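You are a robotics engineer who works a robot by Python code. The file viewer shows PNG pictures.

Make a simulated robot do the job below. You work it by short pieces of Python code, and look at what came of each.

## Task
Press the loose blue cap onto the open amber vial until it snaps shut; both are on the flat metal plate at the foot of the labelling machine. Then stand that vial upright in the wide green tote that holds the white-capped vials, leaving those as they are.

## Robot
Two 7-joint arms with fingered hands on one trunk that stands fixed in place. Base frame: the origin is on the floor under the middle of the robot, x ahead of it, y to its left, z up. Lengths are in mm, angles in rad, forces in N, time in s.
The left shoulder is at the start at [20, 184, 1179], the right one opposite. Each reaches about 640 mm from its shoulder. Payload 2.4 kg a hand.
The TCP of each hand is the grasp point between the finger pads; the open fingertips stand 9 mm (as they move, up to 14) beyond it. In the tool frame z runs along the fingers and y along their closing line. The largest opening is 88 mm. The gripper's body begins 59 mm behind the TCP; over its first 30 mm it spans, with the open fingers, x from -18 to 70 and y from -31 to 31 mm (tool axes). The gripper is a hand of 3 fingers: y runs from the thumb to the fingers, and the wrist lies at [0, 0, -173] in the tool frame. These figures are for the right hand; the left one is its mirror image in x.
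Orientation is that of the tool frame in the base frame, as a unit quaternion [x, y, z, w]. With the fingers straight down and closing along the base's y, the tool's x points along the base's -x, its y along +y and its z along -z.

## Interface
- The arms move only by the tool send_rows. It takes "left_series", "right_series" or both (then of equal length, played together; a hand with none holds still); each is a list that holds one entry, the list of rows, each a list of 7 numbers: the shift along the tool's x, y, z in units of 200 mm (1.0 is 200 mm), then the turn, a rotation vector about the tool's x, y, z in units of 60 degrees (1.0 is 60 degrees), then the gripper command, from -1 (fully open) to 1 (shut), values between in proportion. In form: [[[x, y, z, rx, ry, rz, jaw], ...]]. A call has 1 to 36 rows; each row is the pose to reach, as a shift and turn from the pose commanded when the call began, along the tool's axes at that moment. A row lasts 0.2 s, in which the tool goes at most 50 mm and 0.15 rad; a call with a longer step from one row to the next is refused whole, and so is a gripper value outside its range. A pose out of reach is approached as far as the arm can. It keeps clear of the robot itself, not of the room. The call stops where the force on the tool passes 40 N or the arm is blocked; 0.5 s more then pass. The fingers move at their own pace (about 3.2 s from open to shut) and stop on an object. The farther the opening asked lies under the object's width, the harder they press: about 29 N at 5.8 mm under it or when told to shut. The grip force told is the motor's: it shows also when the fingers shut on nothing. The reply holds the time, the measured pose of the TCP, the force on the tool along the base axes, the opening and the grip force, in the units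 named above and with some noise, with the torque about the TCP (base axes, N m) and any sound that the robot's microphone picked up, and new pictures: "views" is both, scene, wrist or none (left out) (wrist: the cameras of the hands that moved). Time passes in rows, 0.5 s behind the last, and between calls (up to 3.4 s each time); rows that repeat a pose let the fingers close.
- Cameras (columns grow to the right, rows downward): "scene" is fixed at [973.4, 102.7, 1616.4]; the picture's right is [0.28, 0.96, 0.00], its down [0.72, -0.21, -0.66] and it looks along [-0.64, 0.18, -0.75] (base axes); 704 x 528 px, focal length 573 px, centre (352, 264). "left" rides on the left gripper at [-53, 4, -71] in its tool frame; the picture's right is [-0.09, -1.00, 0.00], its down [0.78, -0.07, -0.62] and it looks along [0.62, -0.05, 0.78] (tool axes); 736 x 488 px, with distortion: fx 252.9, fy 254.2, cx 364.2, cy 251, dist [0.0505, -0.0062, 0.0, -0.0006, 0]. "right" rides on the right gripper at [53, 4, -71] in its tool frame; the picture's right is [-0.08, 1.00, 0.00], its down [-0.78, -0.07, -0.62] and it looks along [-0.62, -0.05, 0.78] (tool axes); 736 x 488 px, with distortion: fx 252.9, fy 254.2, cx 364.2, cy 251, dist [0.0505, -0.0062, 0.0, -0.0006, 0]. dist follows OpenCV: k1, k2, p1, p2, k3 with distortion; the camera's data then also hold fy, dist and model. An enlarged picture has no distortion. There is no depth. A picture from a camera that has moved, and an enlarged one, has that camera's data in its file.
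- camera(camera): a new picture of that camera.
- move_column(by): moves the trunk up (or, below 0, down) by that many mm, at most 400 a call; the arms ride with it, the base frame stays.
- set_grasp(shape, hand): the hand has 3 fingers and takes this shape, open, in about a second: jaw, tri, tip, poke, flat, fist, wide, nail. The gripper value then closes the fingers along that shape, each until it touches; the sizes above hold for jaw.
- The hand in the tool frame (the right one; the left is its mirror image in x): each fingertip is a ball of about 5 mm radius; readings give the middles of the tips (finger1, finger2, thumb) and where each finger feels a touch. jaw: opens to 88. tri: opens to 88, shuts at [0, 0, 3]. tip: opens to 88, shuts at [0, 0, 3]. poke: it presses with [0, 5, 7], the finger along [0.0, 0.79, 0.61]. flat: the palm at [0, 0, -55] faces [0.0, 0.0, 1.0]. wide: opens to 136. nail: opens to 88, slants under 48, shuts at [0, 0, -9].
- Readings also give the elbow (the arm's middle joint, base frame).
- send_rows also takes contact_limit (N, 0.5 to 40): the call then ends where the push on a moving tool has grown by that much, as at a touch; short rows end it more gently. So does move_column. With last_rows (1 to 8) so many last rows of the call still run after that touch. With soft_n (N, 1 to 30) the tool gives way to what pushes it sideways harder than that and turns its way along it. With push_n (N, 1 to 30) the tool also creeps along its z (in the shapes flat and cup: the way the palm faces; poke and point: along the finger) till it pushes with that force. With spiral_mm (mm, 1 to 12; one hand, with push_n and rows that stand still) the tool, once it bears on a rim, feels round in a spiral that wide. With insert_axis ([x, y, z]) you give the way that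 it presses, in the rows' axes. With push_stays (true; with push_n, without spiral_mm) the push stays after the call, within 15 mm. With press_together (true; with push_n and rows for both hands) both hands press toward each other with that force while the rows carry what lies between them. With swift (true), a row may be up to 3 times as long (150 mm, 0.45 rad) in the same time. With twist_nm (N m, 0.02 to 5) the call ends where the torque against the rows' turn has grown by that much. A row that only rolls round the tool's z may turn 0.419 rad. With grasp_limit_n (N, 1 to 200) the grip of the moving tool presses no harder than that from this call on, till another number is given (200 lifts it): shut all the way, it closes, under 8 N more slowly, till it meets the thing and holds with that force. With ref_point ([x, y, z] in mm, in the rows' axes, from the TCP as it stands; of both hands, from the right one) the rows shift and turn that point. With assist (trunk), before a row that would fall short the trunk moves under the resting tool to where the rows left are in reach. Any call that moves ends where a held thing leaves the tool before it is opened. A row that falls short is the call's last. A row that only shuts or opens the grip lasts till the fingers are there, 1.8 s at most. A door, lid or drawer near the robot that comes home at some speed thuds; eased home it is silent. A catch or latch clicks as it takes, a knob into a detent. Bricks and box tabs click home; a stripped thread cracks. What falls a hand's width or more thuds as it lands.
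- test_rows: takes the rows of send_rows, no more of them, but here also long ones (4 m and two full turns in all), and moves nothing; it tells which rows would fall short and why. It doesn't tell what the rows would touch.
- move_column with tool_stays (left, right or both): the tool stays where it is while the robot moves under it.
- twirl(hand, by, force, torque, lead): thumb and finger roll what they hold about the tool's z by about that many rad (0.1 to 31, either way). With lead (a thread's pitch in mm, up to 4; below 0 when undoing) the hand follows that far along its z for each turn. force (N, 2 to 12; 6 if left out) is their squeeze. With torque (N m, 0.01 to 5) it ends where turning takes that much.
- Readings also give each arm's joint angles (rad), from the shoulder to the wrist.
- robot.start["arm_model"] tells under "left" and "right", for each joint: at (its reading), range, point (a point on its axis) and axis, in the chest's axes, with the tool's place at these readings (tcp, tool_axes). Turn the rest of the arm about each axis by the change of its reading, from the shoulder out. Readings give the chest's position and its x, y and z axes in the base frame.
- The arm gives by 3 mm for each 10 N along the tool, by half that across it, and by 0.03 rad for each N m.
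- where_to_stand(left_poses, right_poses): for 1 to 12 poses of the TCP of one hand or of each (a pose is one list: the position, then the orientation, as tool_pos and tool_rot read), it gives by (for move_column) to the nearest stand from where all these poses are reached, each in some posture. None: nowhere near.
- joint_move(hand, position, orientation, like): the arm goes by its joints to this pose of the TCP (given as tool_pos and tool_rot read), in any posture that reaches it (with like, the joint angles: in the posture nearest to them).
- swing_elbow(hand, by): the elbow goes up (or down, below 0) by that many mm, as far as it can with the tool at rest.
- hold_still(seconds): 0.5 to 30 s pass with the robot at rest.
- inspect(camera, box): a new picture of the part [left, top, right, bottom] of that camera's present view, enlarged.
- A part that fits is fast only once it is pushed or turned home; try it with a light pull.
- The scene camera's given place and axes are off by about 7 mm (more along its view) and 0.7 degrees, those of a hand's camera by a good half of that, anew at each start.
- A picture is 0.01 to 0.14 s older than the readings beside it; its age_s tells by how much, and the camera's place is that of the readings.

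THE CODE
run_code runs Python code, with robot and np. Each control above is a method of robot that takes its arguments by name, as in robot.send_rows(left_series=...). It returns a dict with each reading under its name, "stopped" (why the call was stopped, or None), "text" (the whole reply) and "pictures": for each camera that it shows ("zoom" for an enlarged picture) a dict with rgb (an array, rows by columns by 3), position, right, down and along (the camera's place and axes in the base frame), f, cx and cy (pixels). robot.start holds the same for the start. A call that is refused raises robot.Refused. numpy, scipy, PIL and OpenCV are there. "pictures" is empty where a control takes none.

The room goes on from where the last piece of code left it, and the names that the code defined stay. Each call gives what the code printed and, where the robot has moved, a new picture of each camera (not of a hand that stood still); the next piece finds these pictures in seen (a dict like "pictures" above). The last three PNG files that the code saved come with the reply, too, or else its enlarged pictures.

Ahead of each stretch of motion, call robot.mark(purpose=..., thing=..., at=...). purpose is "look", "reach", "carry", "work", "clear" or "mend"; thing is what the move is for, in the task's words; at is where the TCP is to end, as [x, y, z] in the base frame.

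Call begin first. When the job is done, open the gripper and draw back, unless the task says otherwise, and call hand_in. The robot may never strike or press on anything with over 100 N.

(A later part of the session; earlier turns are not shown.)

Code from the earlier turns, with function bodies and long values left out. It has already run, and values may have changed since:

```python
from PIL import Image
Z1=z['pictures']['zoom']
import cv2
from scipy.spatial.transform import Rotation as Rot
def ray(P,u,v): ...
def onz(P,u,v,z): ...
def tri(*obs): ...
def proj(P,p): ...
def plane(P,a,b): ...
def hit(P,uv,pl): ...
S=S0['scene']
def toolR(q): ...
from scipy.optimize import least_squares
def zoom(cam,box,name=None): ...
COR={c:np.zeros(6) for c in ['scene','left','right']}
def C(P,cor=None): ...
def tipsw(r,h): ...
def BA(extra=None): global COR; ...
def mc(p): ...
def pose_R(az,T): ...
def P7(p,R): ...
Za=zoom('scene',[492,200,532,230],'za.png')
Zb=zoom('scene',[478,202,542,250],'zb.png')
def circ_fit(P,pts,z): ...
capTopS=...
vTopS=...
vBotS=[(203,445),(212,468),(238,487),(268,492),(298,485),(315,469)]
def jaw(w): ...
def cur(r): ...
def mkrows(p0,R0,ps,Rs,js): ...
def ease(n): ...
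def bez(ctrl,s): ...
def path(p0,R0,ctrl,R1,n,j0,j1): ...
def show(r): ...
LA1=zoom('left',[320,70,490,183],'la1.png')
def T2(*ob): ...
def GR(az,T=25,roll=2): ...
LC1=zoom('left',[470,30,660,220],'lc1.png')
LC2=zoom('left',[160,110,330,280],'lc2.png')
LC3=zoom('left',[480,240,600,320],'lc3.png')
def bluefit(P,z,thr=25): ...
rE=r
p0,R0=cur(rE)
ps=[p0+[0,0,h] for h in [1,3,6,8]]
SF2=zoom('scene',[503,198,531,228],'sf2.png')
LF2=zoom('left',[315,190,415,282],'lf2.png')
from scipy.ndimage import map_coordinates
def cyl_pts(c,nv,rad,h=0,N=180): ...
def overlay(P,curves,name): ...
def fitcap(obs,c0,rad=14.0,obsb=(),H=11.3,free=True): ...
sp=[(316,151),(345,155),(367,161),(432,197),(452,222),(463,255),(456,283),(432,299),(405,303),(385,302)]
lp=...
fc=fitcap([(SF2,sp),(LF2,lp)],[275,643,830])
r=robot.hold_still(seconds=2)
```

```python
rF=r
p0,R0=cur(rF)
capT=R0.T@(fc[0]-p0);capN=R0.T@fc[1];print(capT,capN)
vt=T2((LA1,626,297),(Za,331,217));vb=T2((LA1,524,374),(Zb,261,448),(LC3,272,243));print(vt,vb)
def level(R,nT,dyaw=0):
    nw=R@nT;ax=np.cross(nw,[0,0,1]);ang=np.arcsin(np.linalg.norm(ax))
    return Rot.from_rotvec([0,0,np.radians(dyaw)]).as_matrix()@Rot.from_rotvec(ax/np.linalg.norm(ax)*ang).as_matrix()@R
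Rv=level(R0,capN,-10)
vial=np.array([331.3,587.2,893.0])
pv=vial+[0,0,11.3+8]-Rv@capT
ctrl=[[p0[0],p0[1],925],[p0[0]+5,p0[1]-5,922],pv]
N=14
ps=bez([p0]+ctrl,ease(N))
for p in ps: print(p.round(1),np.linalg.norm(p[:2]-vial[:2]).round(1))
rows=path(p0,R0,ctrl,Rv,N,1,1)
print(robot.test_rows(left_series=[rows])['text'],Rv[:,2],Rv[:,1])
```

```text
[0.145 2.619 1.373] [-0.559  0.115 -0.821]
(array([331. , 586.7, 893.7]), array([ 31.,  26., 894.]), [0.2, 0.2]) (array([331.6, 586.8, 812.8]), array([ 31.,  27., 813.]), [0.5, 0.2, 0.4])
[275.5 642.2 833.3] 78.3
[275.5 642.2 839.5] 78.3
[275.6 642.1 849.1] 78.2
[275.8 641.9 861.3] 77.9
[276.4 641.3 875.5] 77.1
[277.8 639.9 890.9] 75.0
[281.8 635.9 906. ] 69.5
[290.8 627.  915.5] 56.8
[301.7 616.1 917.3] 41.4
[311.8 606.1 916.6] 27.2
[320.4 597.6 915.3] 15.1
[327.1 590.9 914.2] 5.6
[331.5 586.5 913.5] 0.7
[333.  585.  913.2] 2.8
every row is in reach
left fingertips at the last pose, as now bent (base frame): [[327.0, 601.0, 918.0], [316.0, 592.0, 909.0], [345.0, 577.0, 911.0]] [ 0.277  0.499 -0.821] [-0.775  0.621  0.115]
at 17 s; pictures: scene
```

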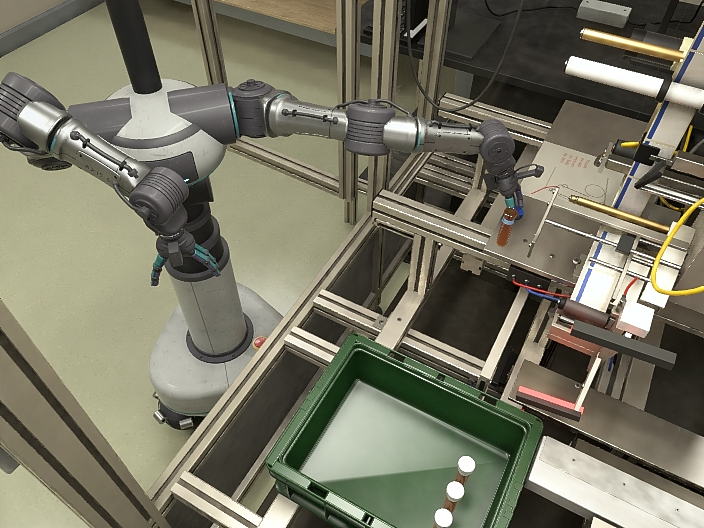

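```python
vial=np.array([331.3,586.8,893.5])
pv=vial+[0,0,11.3+9]-Rv@capT
rows=path(p0,R0,[[p0[0],p0[1],930],[p0[0]+5,p0[1]-5,926],pv],Rv,14,1,1)
r=robot.send_rows(left_series=[rows]);show(r);rG=r
SG=zoom('scene',[494,188,534,228],'sg.png')
LG=zoom('left',[315,190,415,282],'lg.png')
p,R=cur(r);print(p+R@capT,R@capN)
```

```text
time: 19.7
left_tool_pos: [334.6, 585.4, 916.5]
left_tool_rot: [-0.401, 0.867, 0.175, 0.24]
left_force: [-0.3, 0.0, 0.5]
left_wrist_torque: [-0.01, 0.01, -0.02]
left_gripper_width: 21.4
left_finger_force: 12.3
left_shape: tip
left_fingertips: [[-7.8, 15.0, 2.6], [8.1, 16.8, 3.1], [0.4, -15.4, 1.9]]
left_touch: [[-5.3, 14.4, 8.3], [6.3, 14.1, 3.5], [0.8, -13.0, 2.7]]
left_joint angles: [2.021, 0.339, -1.363, 1.094, 1.237, -0.897, 0.993]
left_elbow: [219.3, 289.4, 1067.3]
left joints allow a turn about the tool's z of: [5.061, -1.92]
trunk travel left (down, up): [-192.0, 638.0]
chest position: [0.4, 0.1, 978.5]
[332.857 587.609 915.579] [-0.002  0.005  1.   ]
at 20 s; pictures: scene, left, sg.png, lg.png
```

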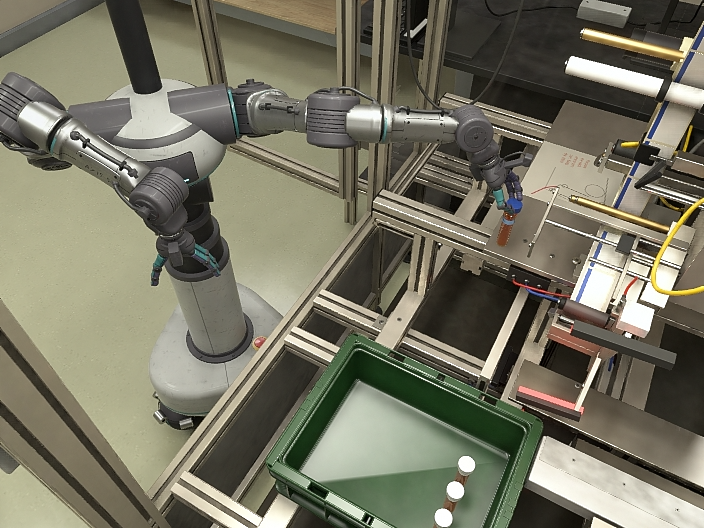

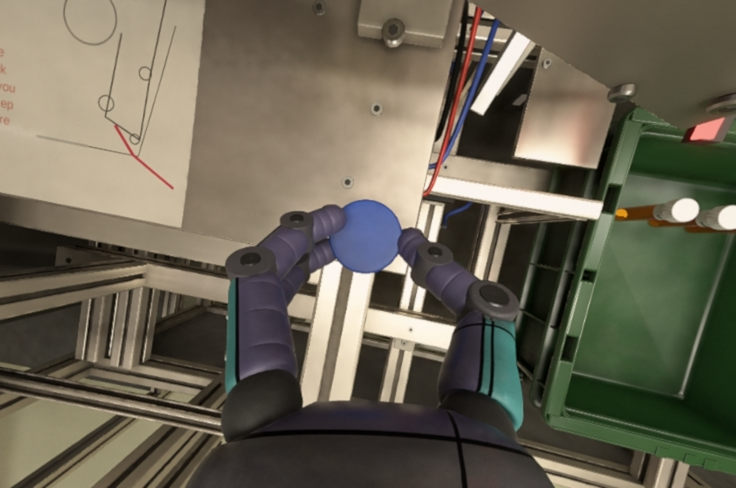

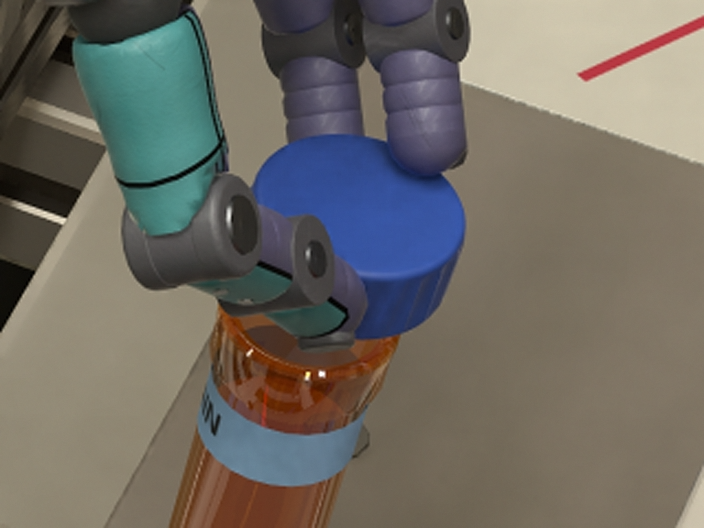

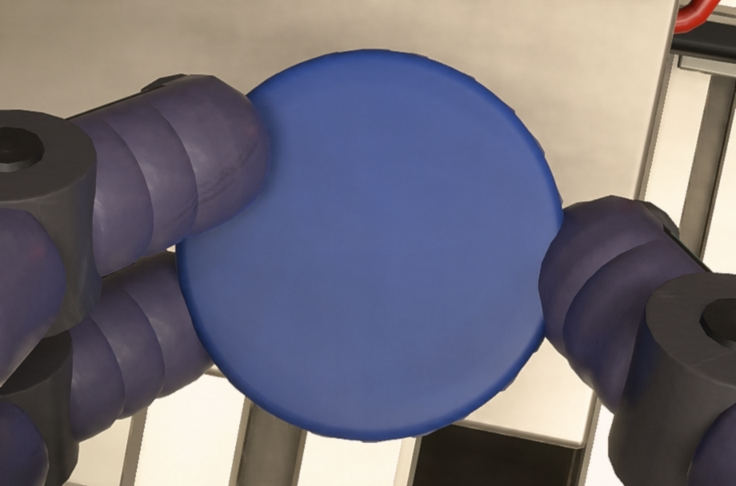

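```python
LG1=zoom('left',[300,95,440,200],'lg1.png')
LG2=zoom('left',[130,160,240,240],'lg2.png')
SG2=zoom('scene',[478,215,558,275],'sg2.png')
```

```text
at 20 s; pictures: lg1.png, lg2.png, sg2.png
```

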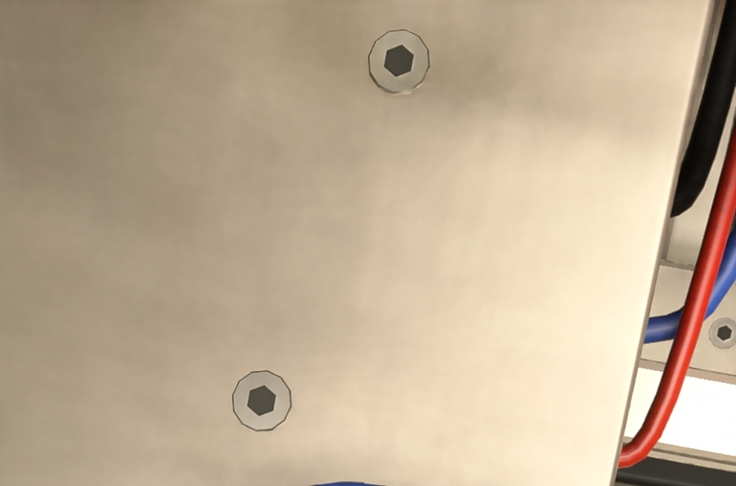

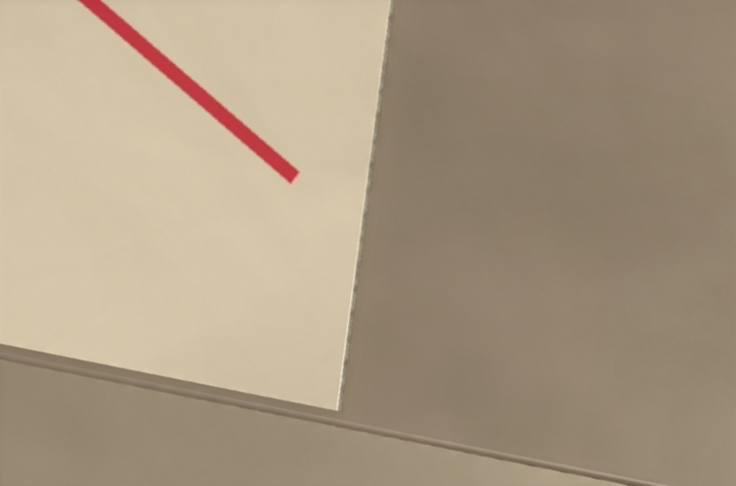

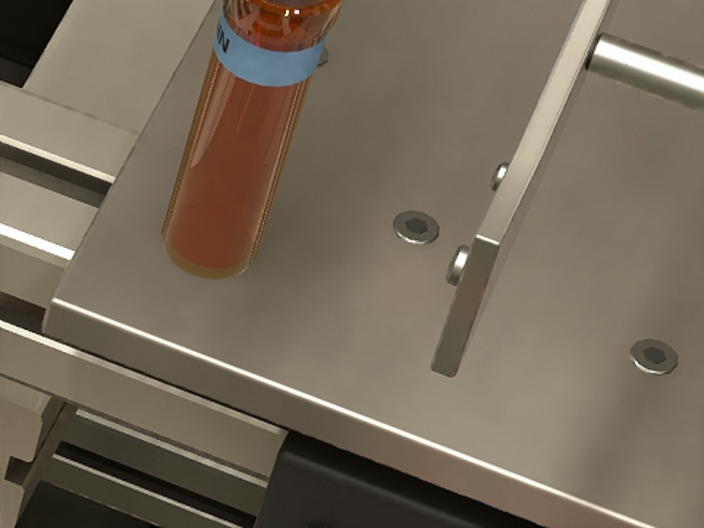

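```python
spG=[(254,186),(266,160),(290,143),(320,135),(350,135),(383,142),(445,176),(460,198),(466,224),(458,250),(435,269),(400,278),(362,277)]
lpG=[(247,94),(305,60),(372,49),(437,62),(497,98),(542,152),(562,205),(543,338),(497,391),(437,428),(367,440),(297,425),(237,387),(192,324),(176,255)]
# refine outline points by blue-ness edge along the radial direction
def refine(P,pts,w=5):
    im=P['rgb'].astype(float);b=(im[...,2]-im[...,0])/(im.sum(2)+30);pts=np.array(pts,float);c=np.array(cv2.fitEllipse(pts.astype(np.float32))[0]);out=[]
    for q in pts:
        d=(q-c)/np.linalg.norm(q-c);s=np.arange(-w,w+.01,.25);v=map_coordinates(cv2.GaussianBlur(im[...,2]-im[...,0],(0,0),1),[q[1]+s*d[1],q[0]+s*d[0]],order=1)
        mid=(v[0]+v[-1])/2;i=np.argmin(abs(v-mid));out.append(q+s[i]*d)
    return np.array(out)
lpG2=refine(LG,lpG);print(np.linalg.norm(lpG2-lpG,axis=1))
marks={'s1':[(LA1,489,232,'A'),(SG2,416,226.5,'S'),(LC1,243,397,'C'),(LG1,261.5,400.5,'G')],
's2':[(LA1,586,77,'A'),(SG2,654,355.5,'S'),(LC1,481,83,'C'),(LG1,399,60.5,'G')],
'red':[(LA1,68,166,'A'),(Z1,468,63,'S'),(LC2,254,91,'C'),(LG2,295,178,'G')],
'pap':[(LA1,68,266,'A'),(Z1,361,49,'S'),(LC2,274,289,'C'),(LG2,338,410,'G')]}
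vTopA=[(628,249),(660,263),(672,298),(660,330),(626,346),(592,331),(580,298),(594,263)]
vBotC=[(152,255),(163,203),(197,160),(245,132),(290,126),(160,280)]
def local(capobs,keys=('A','C','G','S'),marks=marks,H=11.3):
    nk=len(keys);names=list(marks)
    def cam(P,k,x):
        c=x[6*keys.index(k):6*keys.index(k)+6];return C(P,{P['cam']:COR[P['cam']]+c})
    def res(x):
        out=[]
        for k in keys:
            i=keys.index(k);out+=list(x[6*i:6*i+6]/np.array([.004]*3+([3]*3 if k=='S' else [1.2]*3)))
        o=6*nk;M=x[o:o+3*len(names)].reshape(-1,3);o+=3*len(names)
        vx,vy,z0,z1,r0,r1=x[o:o+6];cc=x[o+6:o+9];nv=np.array([x[o+9],x[o+10],1]);nv/=np.linalg.norm(nv);rc=x[o+11]
        for nm,m in zip(names,M):
            out.append((m[2]-z0-0.4)/0.3)
            for P,u,v,k in marks[nm]:
                oo,d=ray(cam(P,k,x),u,v);out+=list(((m-oo)-d*np.dot(m-oo,d))/0.25)
        def circ(P,k,pts,c,n,r,s):
            Q=cam(P,k,x);return [(np.linalg.norm(hit(Q,uv,(c,n))-c)-r)/s for uv in pts]
        up=np.array([0,0,1.])
        out+=circ(Za,'S',vTopS,np.array([vx,vy,z1]),up,r1,.25)+circ(LA1,'A',vTopA,np.array([vx,vy,z1]),up,r1,.5)
        out+=circ(Zb,'S',vBotS,np.array([vx,vy,z0]),up,r0,.3)+circ(LC3,'C',vBotC,np.array([vx,vy,z0]),up,r0,.3)
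        for P,k,pts in capobs: out+=circ(P,k,pts,cc,nv,rc,.2 if k=='S' else .1)
        out.append((rc-14)/.2)
        return np.array(out)
    x0=np.r_[np.zeros(6*nk),np.concatenate([tri(*[(C(P),u,v) for P,u,v,k in marks[nm]])[0] for nm in names]),331.3,586.8,812.5,893.5,9.8,12.3,332,587,915,0,0,14]
    s=least_squares(res,x0,x_scale='jac');x=s.x;o=6*nk+3*len(names)
    print('cost',s.cost,len(s.fun));print(x[:6*nk].reshape(-1,6));print('vial',x[o:o+6]);print('cap',x[o+6:])
    return x,o
xL,oL=local([(SG,'S',spG),(LG,'G',lpG2)])
```

```text
[0.   1.   0.25 0.25 0.75 0.5  1.25 0.75 1.25 0.5  0.5  1.   0.25 1.
 0.25]
cost 12.871996298515995 138
[[-0.003  0.    -0.002  0.017 -0.241 -0.867]
 [-0.002 -0.    -0.    -0.327  0.447  0.564]
 [-0.006  0.002 -0.     0.462 -0.534  0.073]
 [-0.     0.001  0.    -1.123  0.002  2.075]]
vial [331.18  586.242 812.026 893.443  10.075  12.306]
cap [332.475 588.004 914.983   0.012   0.031  14.137]
at 20 s; pictures: none, as the robot has not moved
```

```python
def camS(P,x=xL,i=3): 
    Q=C(P,{'scene':COR['scene']+x[6*i:6*i+6]});return Q
def overlay2(Q,curves,name,sc=1):
    im=Q['rgb'].copy()
    for q in curves:
        for u,v in proj(Q,q):
            if 0<=u<im.shape[1]-1 and 0<=v<im.shape[0]-1: im[int(round(v)),int(round(u))]=(255,255,0)
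    Image.fromarray(im).resize((im.shape[1]*sc,im.shape[0]*sc),Image.BICUBIC).save(name)
cc=xL[oL+6:oL+9];nv=np.r_[xL[oL+9:oL+11],1];V=xL[oL:oL+6];up=np.array([0,0,1.])
overlay2(camS(SG),[cyl_pts(cc,nv,14.14,0,120),cyl_pts(cc,nv,14.14,11.3,120),cyl_pts(np.r_[V[:2],V[3]],up,V[5],0,120)],'o.png',2)
def fit1(Q,pts,c0,rad=14.14):
    def res(x):
        n_=np.array([x[2],x[3],1]);n_/=np.linalg.norm(n_);c=np.array([x[0],x[1],c0[2]])
        return [np.linalg.norm(hit(Q,uv,(c,n_))-c)-x[4] for uv in pts]
    s=least_squares(res,[c0[0],c0[1],0,0,rad]);return s.x,np.std(s.fun)
print('flat cap',fit1(camS(Za),capTopS,[275,643,823.3]))
print('vial top',fit1(camS(Za),vTopS,[331,586,893.4]))
print('now',fit1(camS(SG),spG,cc))
```

```text
flat cap (array([274.645, 642.733,  -0.013,   0.012,  14.114]), np.float64(0.12872973940806484))
vial top (array([331.131, 586.271,   0.002,  -0.026,  12.185]), np.float64(0.08428503839582666))
now (array([332.477, 588.015,   0.006,   0.035,  14.225]), np.float64(0.06890680811079931))
at 20 s; pictures: o.png
```

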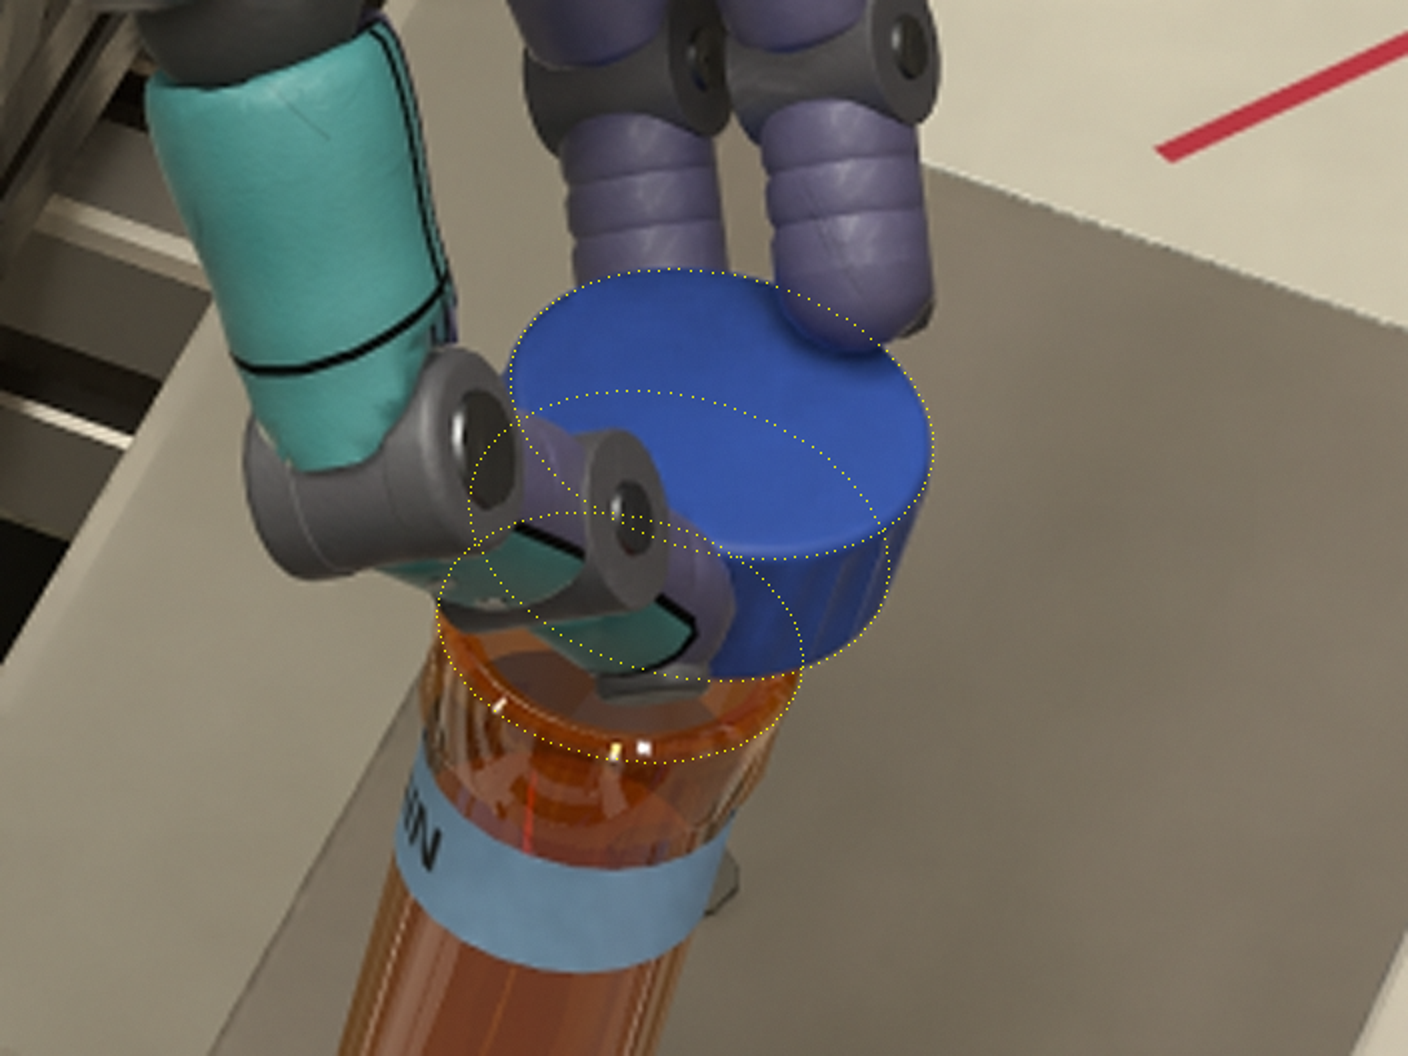

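```python
p0,R0=cur(rG)
dR=level(np.eye(3),np.array([0.012,0.025,1])/np.linalg.norm([0.012,0.025,1]))
R1_=dR@R0
c0=p0+R0@capT;c1=c0+[-1.3,-1.76,-8.0];p1=c1-R1_@capT
r=robot.send_rows(left_series=[path(p0,R0,[p1+[0,0,3],p1],R1_,4,1,1)],contact_limit=3);show(r);rH=r
SH=zoom('scene',[494,188,534,228],'sh.png')
LH=zoom('left',[315,190,415,282])
LH1=zoom('left',[300,95,440,200],'lh1.png')
LH2=zoom('left',[130,160,240,240],'lh2.png')
p,R=cur(r);print(p+R@capT-c0,R@capN)
```

```text
time: 20.9
left_tool_pos: [331.8, 583.4, 907.3]
left_tool_rot: [-0.398, 0.863, 0.187, 0.25]
left_force: [-0.1, 0.8, 0.1]
left_wrist_torque: [0.02, 0.01, -0.01]
left_gripper_width: 21.5
left_finger_force: 12.5
left_shape: tip
left_fingertips: [[-7.8, 15.0, 2.6], [8.1, 16.8, 3.1], [0.4, -15.4, 1.9]]
left_touch: [[-4.6, 14.3, 8.2], [6.2, 14.0, 3.3], [0.2, -12.7, 2.3]]
left_joint angles: [2.021, 0.304, -1.328, 1.185, 1.278, -0.815, 0.927]
left_elbow: [220.6, 279.7, 1069.8]
left joints allow a turn about the tool's z of: [5.061, -2.094]
trunk travel left (down, up): [-192.0, 638.0]
chest position: [0.4, 0.1, 978.5]
[-2.793 -1.972 -9.145] [-0.01  -0.026  1.   ]
at 21 s; pictures: scene, left, sh.png, lh1.png, lh2.png
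```

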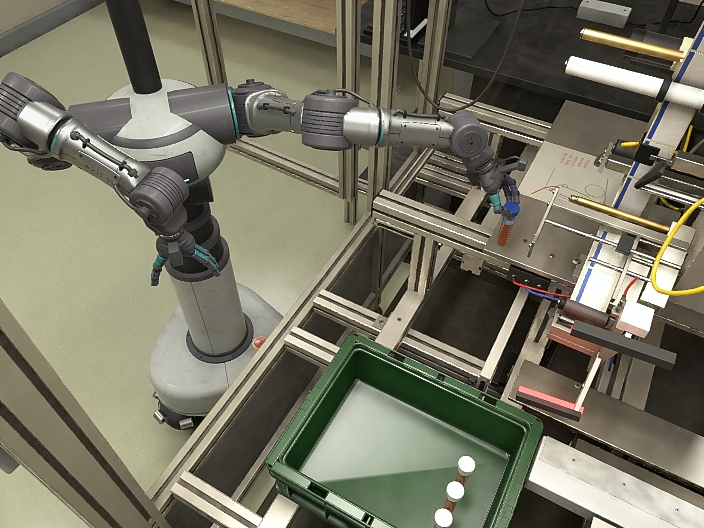

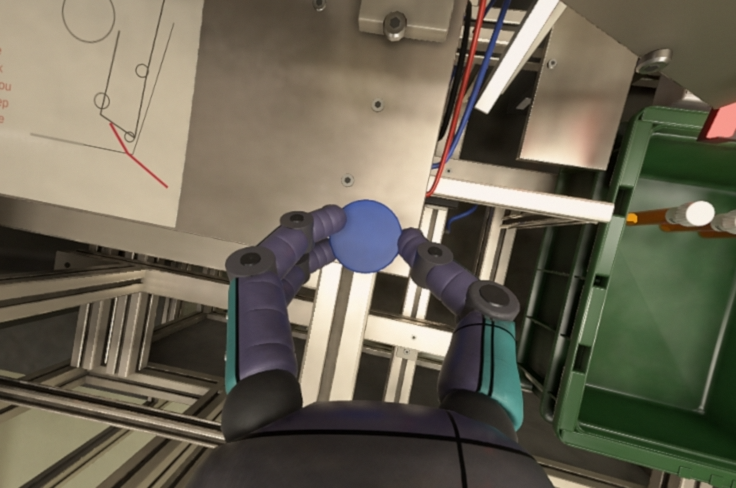

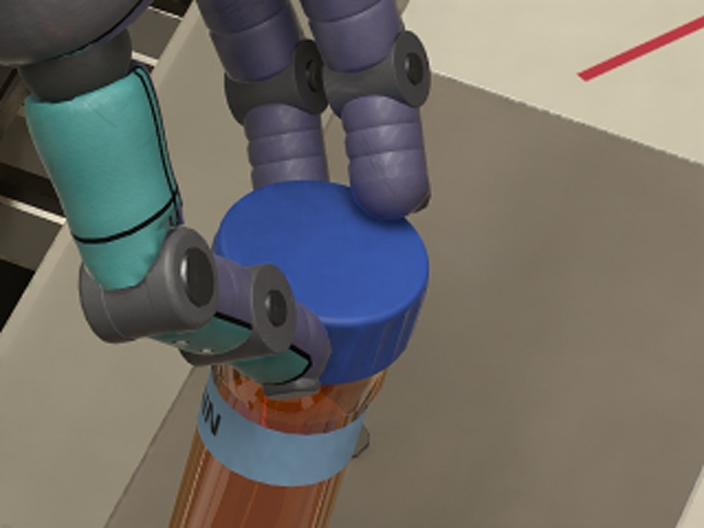

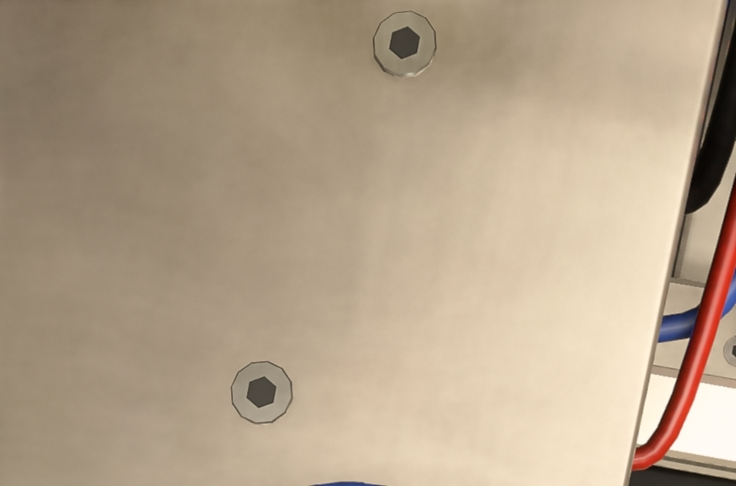

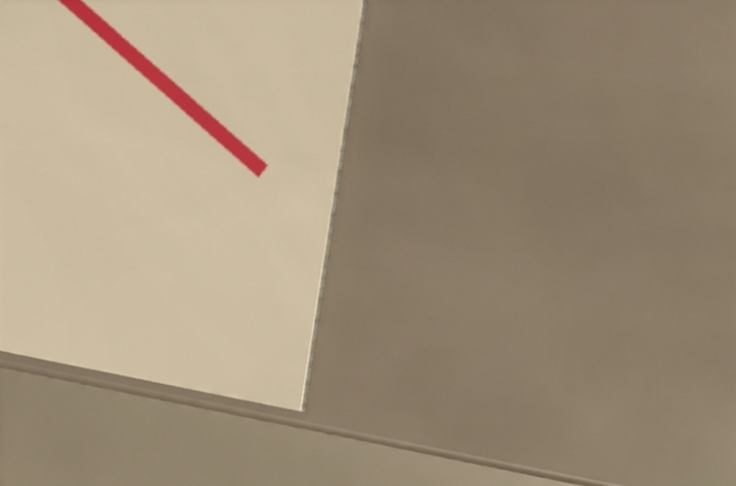

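```python
spH=[(216,234),(228,208),(252,190),(285,181),(318,181),(348,187),(407,221),(422,242),(429,268),(422,294),(400,314),(365,324),(328,323)]
mk={k:list(v) for k,v in marks.items()}
mk['s1'].append((LH1,261.5,392,'H'));mk['s2'].append((LH1,404.5,42.5,'H'));mk['red'].append((LH2,263,171.5,'H'));mk['pap'].append((LH2,302,411,'H'))
xH,oH=local([(SH,'S',spH),(LH,'H',refine(LH,lpG))],keys=('A','C','G','S','H'),marks=mk)
```

```text
cost 15.064599027643887 156
[[-0.003  0.001 -0.001  0.132 -0.231 -0.917]
 [-0.002  0.    -0.    -0.033  0.404  0.573]
 [-0.001  0.002  0.     0.898  0.376  0.327]
 [ 0.     0.001 -0.    -1.177  0.794  2.163]
 [-0.005  0.002 -0.001 -0.919 -0.794 -0.236]]
vial [331.537 586.132 811.953 893.315  10.077  12.308]
cap [331.266 585.406 905.577   0.012   0.023  14.177]
at 21 s; pictures: none, as the robot has not moved
```

```python
robot.mark(purpose='work',thing='blue cap onto the amber vial',at=[332,584,897])
p0,R0=cur(rH)
ps=[p0+[0.4,0.75,-h] for h in [0.2,0.8,1.8,3,4.2,5.4,6.6,7.8,9,10.2,11.4]]
r=robot.send_rows(left_series=[mkrows(p0,R0,ps,[R0]*len(ps),[1]*len(ps))],contact_limit=3);show(r);rI=r
SI=zoom('scene',[494,188,534,228],'si.png')
SI2=zoom('scene',[478,202,542,250],'si2.png')
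LI=zoom('left',[315,190,415,282],'li.png')
```

```text
time: 23.8
left_tool_pos: [332.1, 582.9, 896.4]
left_tool_rot: [-0.398, 0.863, 0.187, 0.25]
left_force: [0.2, -0.4, 0.3]
left_wrist_torque: [0.01, 0.01, -0.02]
left_gripper_width: 22.3
left_finger_force: 16.1
left_shape: tip
left_fingertips: [[-7.8, 15.0, 2.6], [8.1, 16.8, 3.1], [0.4, -15.4, 1.9]]
left_touch: [[-5.5, 15.4, 7.4], [5.8, 14.3, 3.1], [0.2, -12.6, 2.3]]
left_joint angles: [2.007, 0.311, -1.304, 1.19, 1.29, -0.789, 0.913]
left_elbow: [220.4, 279.1, 1067.7]
left joints allow a turn about the tool's z of: [5.236, -2.094]
trunk travel left (down, up): [-192.0, 638.0]
chest position: [0.3, 0.1, 978.5]
heard: snap
stopped in row 11 (left hand): the force on the tool changed by as much as was asked; the commanded pose now lies on the row's line, as far along as the tool got
at 24 s; pictures: scene, left, si.png, si2.png, li.png
```

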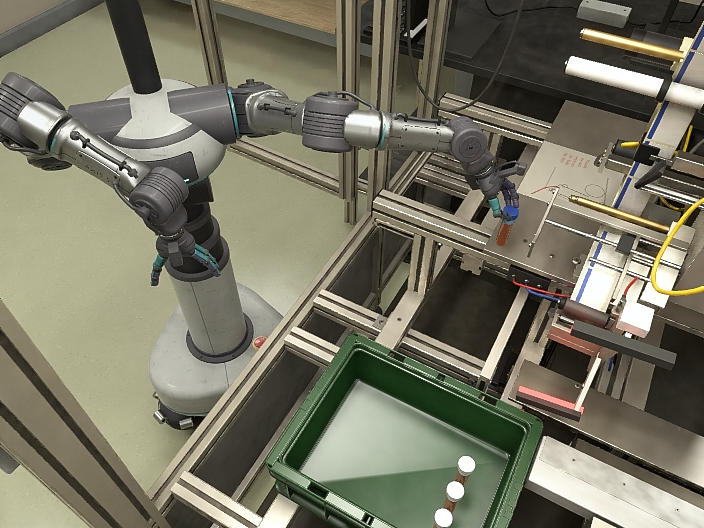

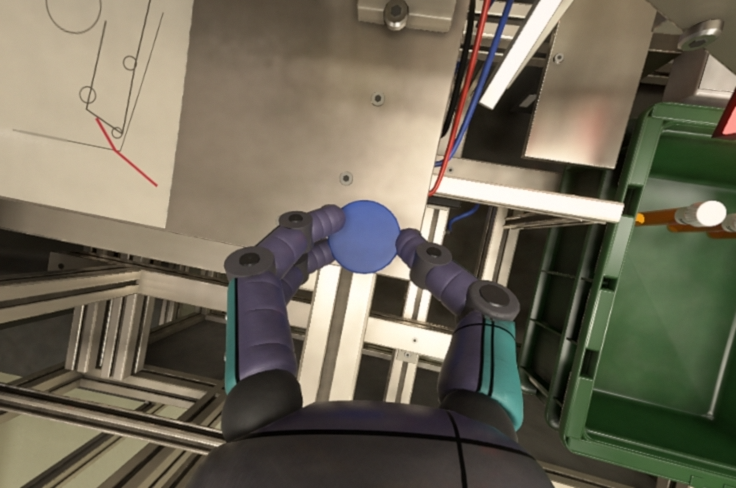

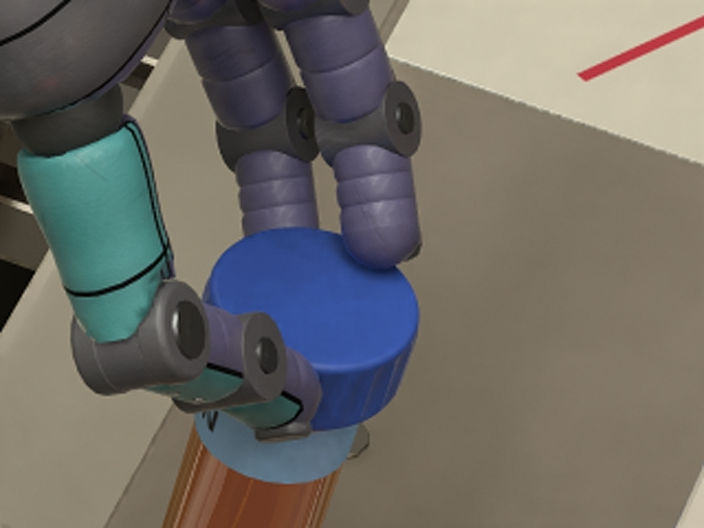

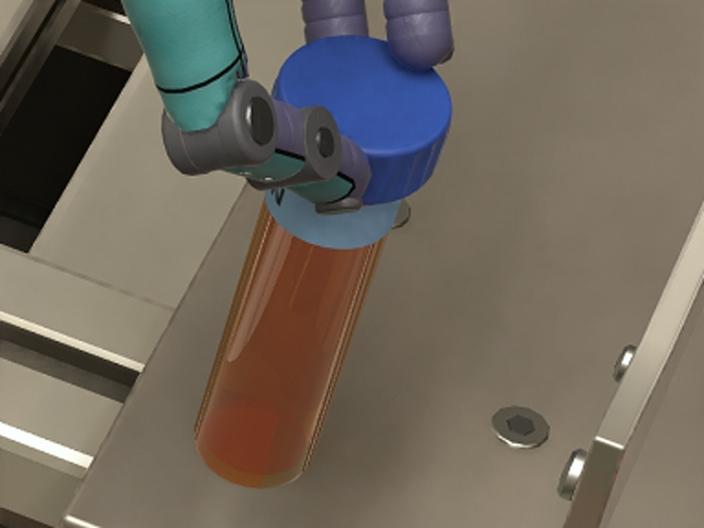

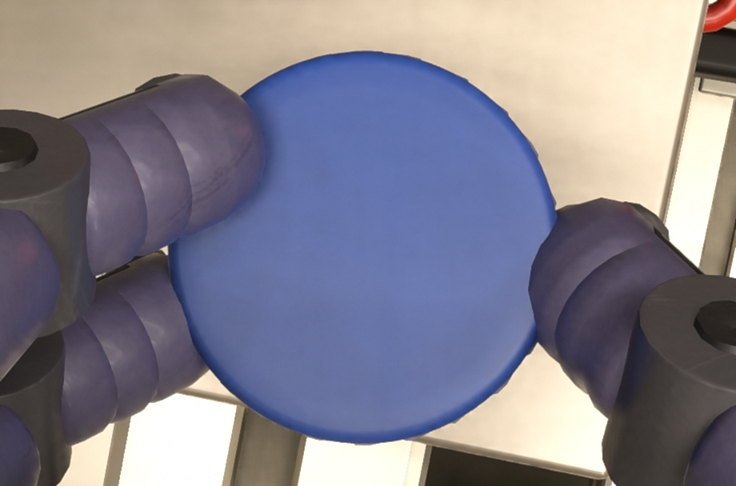

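```python
p0,R0=cur(rI)
ps=[p0+[0,0,-h] for h in [0.7,1.4,2.1,2.8,3.4,3.4]]
r=robot.send_rows(left_series=[mkrows(p0,R0,ps,[R0]*len(ps),[1]*len(ps))],contact_limit=7);show(r);rJ=r
SJ=zoom('scene',[478,202,542,250],'sj.png')
LJ=zoom('left',[315,190,415,282],'lj.png')
```

```text
time: 25.1
left_tool_pos: [331.7, 582.9, 896.1]
left_tool_rot: [-0.397, 0.863, 0.189, 0.25]
left_force: [-0.7, 0.1, 5.2]
left_wrist_torque: [0.09, 0.03, 0.01]
left_gripper_width: 22.5
left_finger_force: 17.8
left_shape: tip
left_fingertips: [[-7.8, 15.0, 2.6], [8.1, 16.8, 3.1], [0.4, -15.4, 1.9]]
left_touch: [[-4.8, 15.3, 8.4], [5.7, 16.1, 2.8], [-0.5, -12.1, 2.0]]
left_joint angles: [2.007, 0.309, -1.3, 1.196, 1.292, -0.78, 0.908]
left_elbow: [220.4, 279.1, 1067.7]
left joints allow a turn about the tool's z of: [5.236, -2.094]
trunk travel left (down, up): [-192.0, 638.0]
chest position: [0.1, -0.2, 978.6]
at 25 s; pictures: scene, sj.png, lj.png
```

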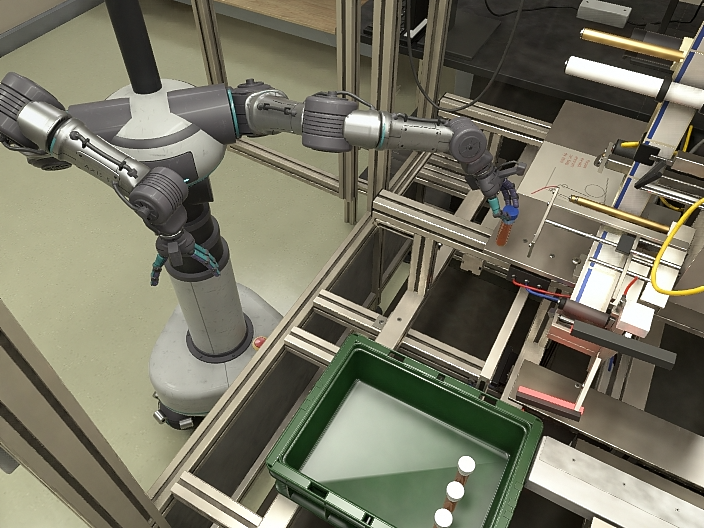

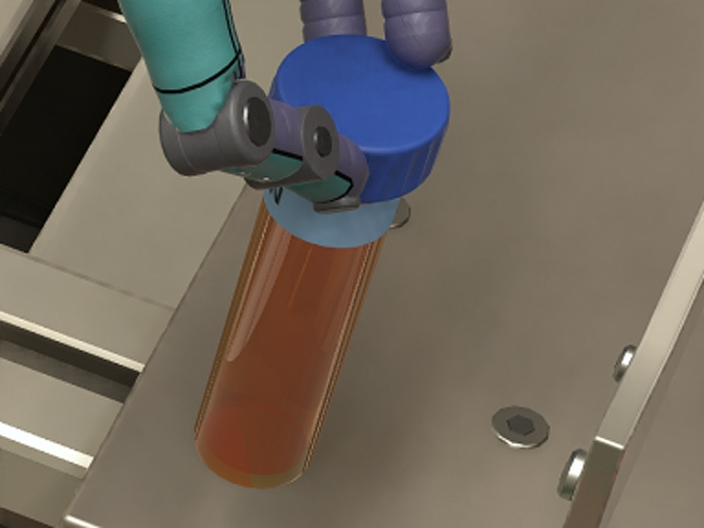

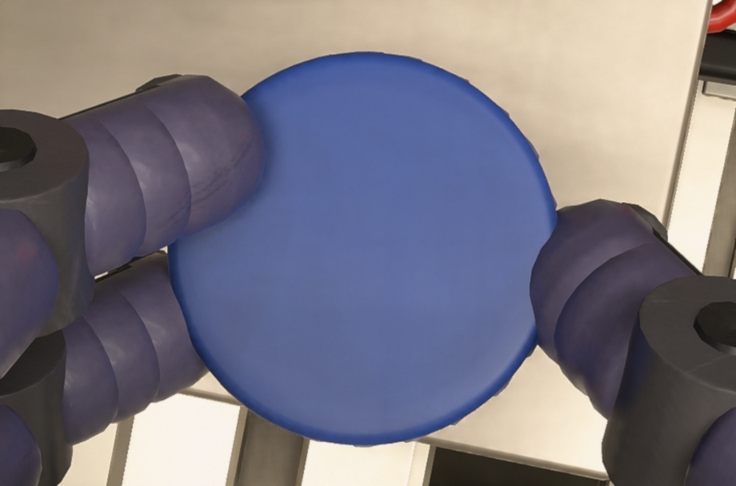

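```python
p0,R0=cur(rJ)
robot.mark(purpose='work',thing='light pull on the blue cap',at=[332,583,908])
ps=[p0+[0,0,h] for h in [2,5,9,13,15]]
r=robot.send_rows(left_series=[mkrows(p0,R0,ps,[R0]*len(ps),[1]*len(ps))]);show(r);rK=r
SK=zoom('scene',[478,198,542,246],'sk.png')
LK=zoom('left',[315,190,415,282],'lk.png')
RK=zoom('right',[400,100,736,380],'rk.png')
```

```text
time: 26.3
left_tool_pos: [333.0, 585.3, 908.0]
left_tool_rot: [-0.396, 0.864, 0.186, 0.249]
left_force: [0.8, -0.7, -0.4]
left_wrist_torque: [-0.01, -0.03, 0.02]
left_gripper_width: 22.0
left_finger_force: 11.9
left_shape: tip
left_fingertips: [[-7.8, 15.0, 2.6], [8.1, 16.8, 3.1], [0.4, -15.4, 1.9]]
left_touch: [[-5.4, 13.6, 7.6], [6.5, 15.2, 2.7], [-0.4, -12.5, 2.5]]
left_joint angles: [2.025, 0.314, -1.325, 1.168, 1.262, -0.817, 0.939]
left_elbow: [218.7, 280.2, 1068.0]
left joints allow a turn about the tool's z of: [5.061, -2.094]
trunk travel left (down, up): [-192.0, 638.0]
chest position: [0.4, 0.2, 978.5]
at 26 s; pictures: scene, left, sk.png, lk.png, rk.png
```

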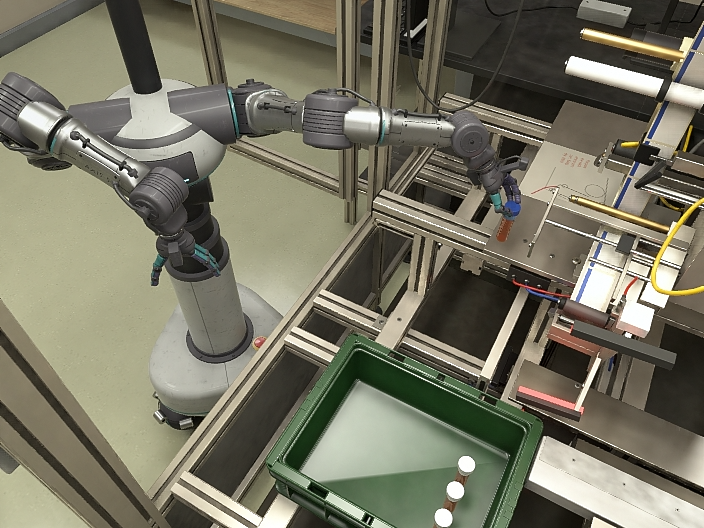

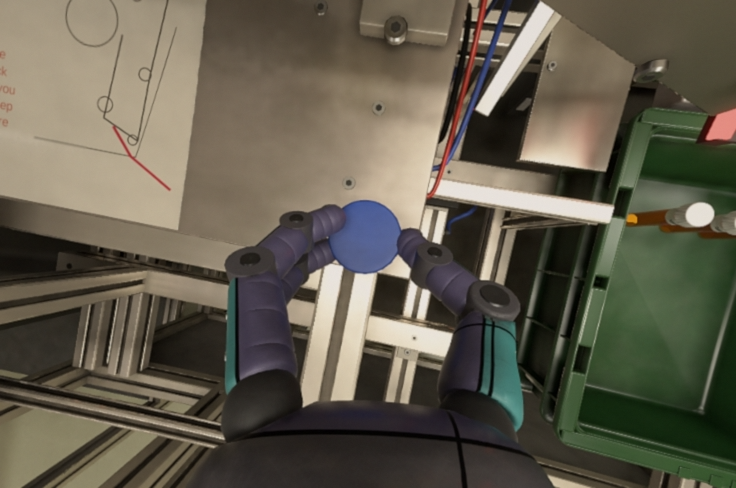

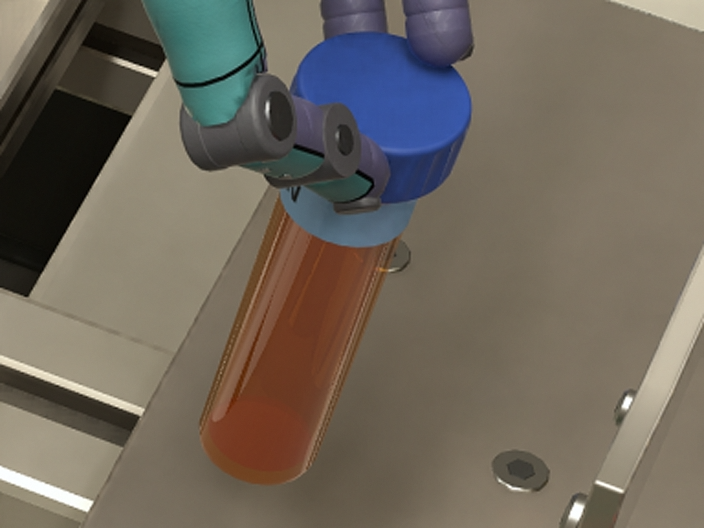

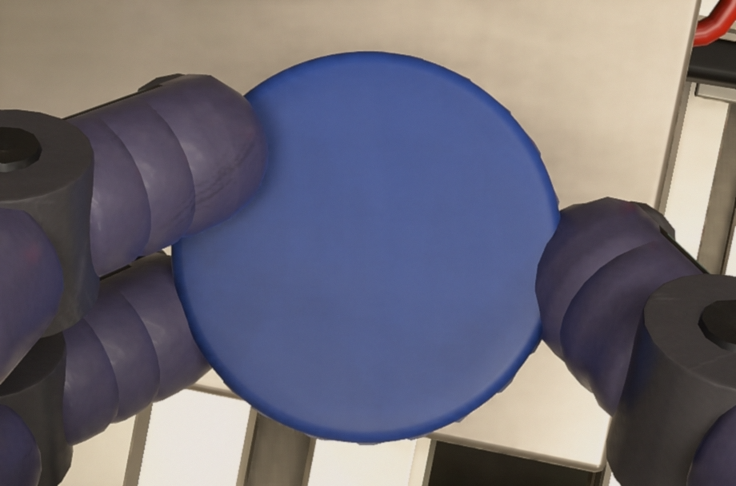

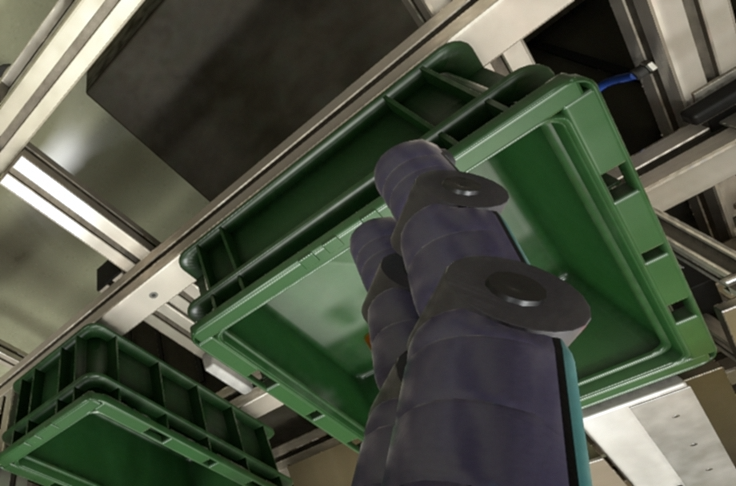

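```python
topK=[(293,78),(305,54),(328,38),(355,32),(385,34),(455,67),(467,86),(471,106),(462,130),(435,146),(400,149)]
botK=[(200,440),(209,463),(235,481),(265,486),(293,480),(310,464)]
Q=camS(SK,xH)
ct,_=circ_fit(Q,topK,906.3);cb,_=circ_fit(Q,botK,906.3-82.6);print(ct,cb)
nK=np.r_[ct[:2]-cb[:2],82.6];nK/=np.linalg.norm(nK);print(nK)
p0,R0=cur(rK);print(np.degrees(np.arctan2(R0[1,2],R0[0,2])),np.degrees(np.arccos(-R0[2,2])))
vN=R0.T@nK
Rt=level(R0,vN,-48)
pt=np.array([520,279,570+84+14.])
ctrl=[[420,440,925],[520,279,930],[520,279,830],pt]
N=28
for p in bez([p0]+ctrl,ease(N)): print(p.round(),mc(p).round())
rows=path(p0,R0,ctrl,Rt,N,1,1)
print(robot.test_rows(left_series=[rows+mkrows(p0,R0,[pt-[0,0,20]],[Rt],[1])])['text'])
print(np.linalg.norm(pt-[0,0,14]-173*Rt[:,2]-[20,184,979]))
```

```text
[330.42  587.528  14.14 ] [330.597 583.206   9.554]
[-0.002  0.052  0.999]
61.382852956455736 36.216672488430355
[334. 584. 908.] [ 27.  26. 908.]
[337. 579. 909.] [ 21.  25. 909.]
[342. 571. 910.] [ 12.  23. 910.]
[348. 560. 911.] [  0.  20. 911.]
[356. 547. 912.] [-15.  16. 912.]
[365. 531. 913.] [-32.  12. 913.]
[376. 514. 915.] [-52.   7. 915.]
[388. 495. 916.] [-74.   1. 916.]
[400. 474. 916.] [-97.  -4. 916.]
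[414. 452. 916.] [-122.  -10.  916.]
[428. 429. 914.] [-148.  -17.  914.]
[442. 406. 911.] [-175.  -23.  911.]
[456. 382. 906.] [-202.  -29.  906.]
[471. 359. 897.] [-229.  -36.  897.]
[484. 337. 885.] [-254.  -42.  885.]
[496. 318. 868.] [-276.  -47.  868.]
[505. 303. 846.] [-293.  -51.  846.]
[512. 293. 822.] [-304.  -54.  822.]
[515. 286. 798.] [-312.  -55.  798.]
[518. 283. 774.] [-316.  -56.  774.]
[519. 281. 752.] [-318.  -57.  752.]
[520. 280. 731.] [-319.  -57.  731.]
[520. 279. 713.] [-320.  -57.  713.]
[520. 279. 698.] [-320.  -57.  698.]
[520. 279. 685.] [-320.  -57.  685.]
[520. 279. 676.] [-320.  -57.  676.]
[520. 279. 670.] [-320.  -57.  670.]
[520. 279. 668.] [-320.  -57.  668.]
every row is in reach
left fingertips at the last pose, as now bent (base frame): [[527.0, 293.0, 655.0], [514.0, 295.0, 646.0], [522.0, 263.0, 646.0]]
443.77543382922573
at 26 s; pictures: scene
```

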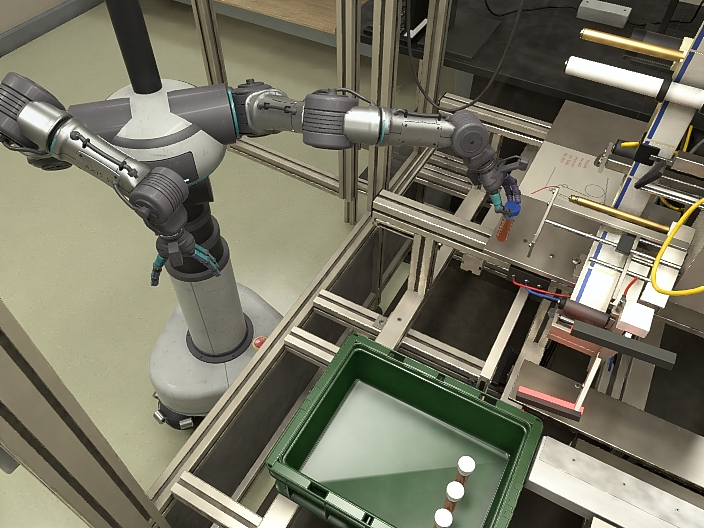

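```python
nK=np.array([0.017,0.039,1]);nK/=np.linalg.norm(nK);vN=R0.T@nK
Rt=level(R0,vN,-48)
pt=np.array([523,279,570+85+17.])
robot.mark(purpose='carry',thing='capped amber vial',at=[523,279,655])
ctrl=[[420,440,928],[523,279,930],[523,279,830],pt]
rows=path(p0,R0,ctrl,Rt,28,1,1)
r=robot.send_rows(left_series=[rows]);show(r);rL=r
uv=proj(C(S),pt-[0,0,30]);print(uv)
SL=zoom('scene',[uv[0]-48,uv[1]-36,uv[0]+48,uv[1]+36],'sl.png')
LL=zoom('left',[315,190,415,282],'ll.png')
RL=zoom('right',[500,120,736,300],'rl.png')
```

```text
time: 32.2
left_tool_pos: [523.2, 277.8, 674.6]
left_tool_rot: [-0.008, 0.943, 0.076, 0.323]
left_force: [-0.9, 0.5, -0.8]
left_wrist_torque: [0.0, 0.0, 0.01]
left_gripper_width: 22.0
left_finger_force: 12.5
left_shape: tip
left_fingertips: [[-7.8, 15.0, 2.6], [8.1, 16.8, 3.1], [0.4, -15.4, 1.9]]
left_touch: [[-5.7, 14.4, 8.2], [6.4, 14.7, 3.0], [0.2, -12.0, 3.9]]
left_joint angles: [1.592, 0.072, -0.218, 0.895, 1.121, -0.073, 0.492]
left_elbow: [259.2, 209.4, 957.5]
left joints allow a turn about the tool's z of: [5.76, -2.793]
trunk travel left (down, up): [-192.0, 638.0]
chest position: [0.4, -0.0, 978.3]
[374.722 412.662]
at 32 s; pictures: scene, left, sl.png, ll.png, rl.png
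```

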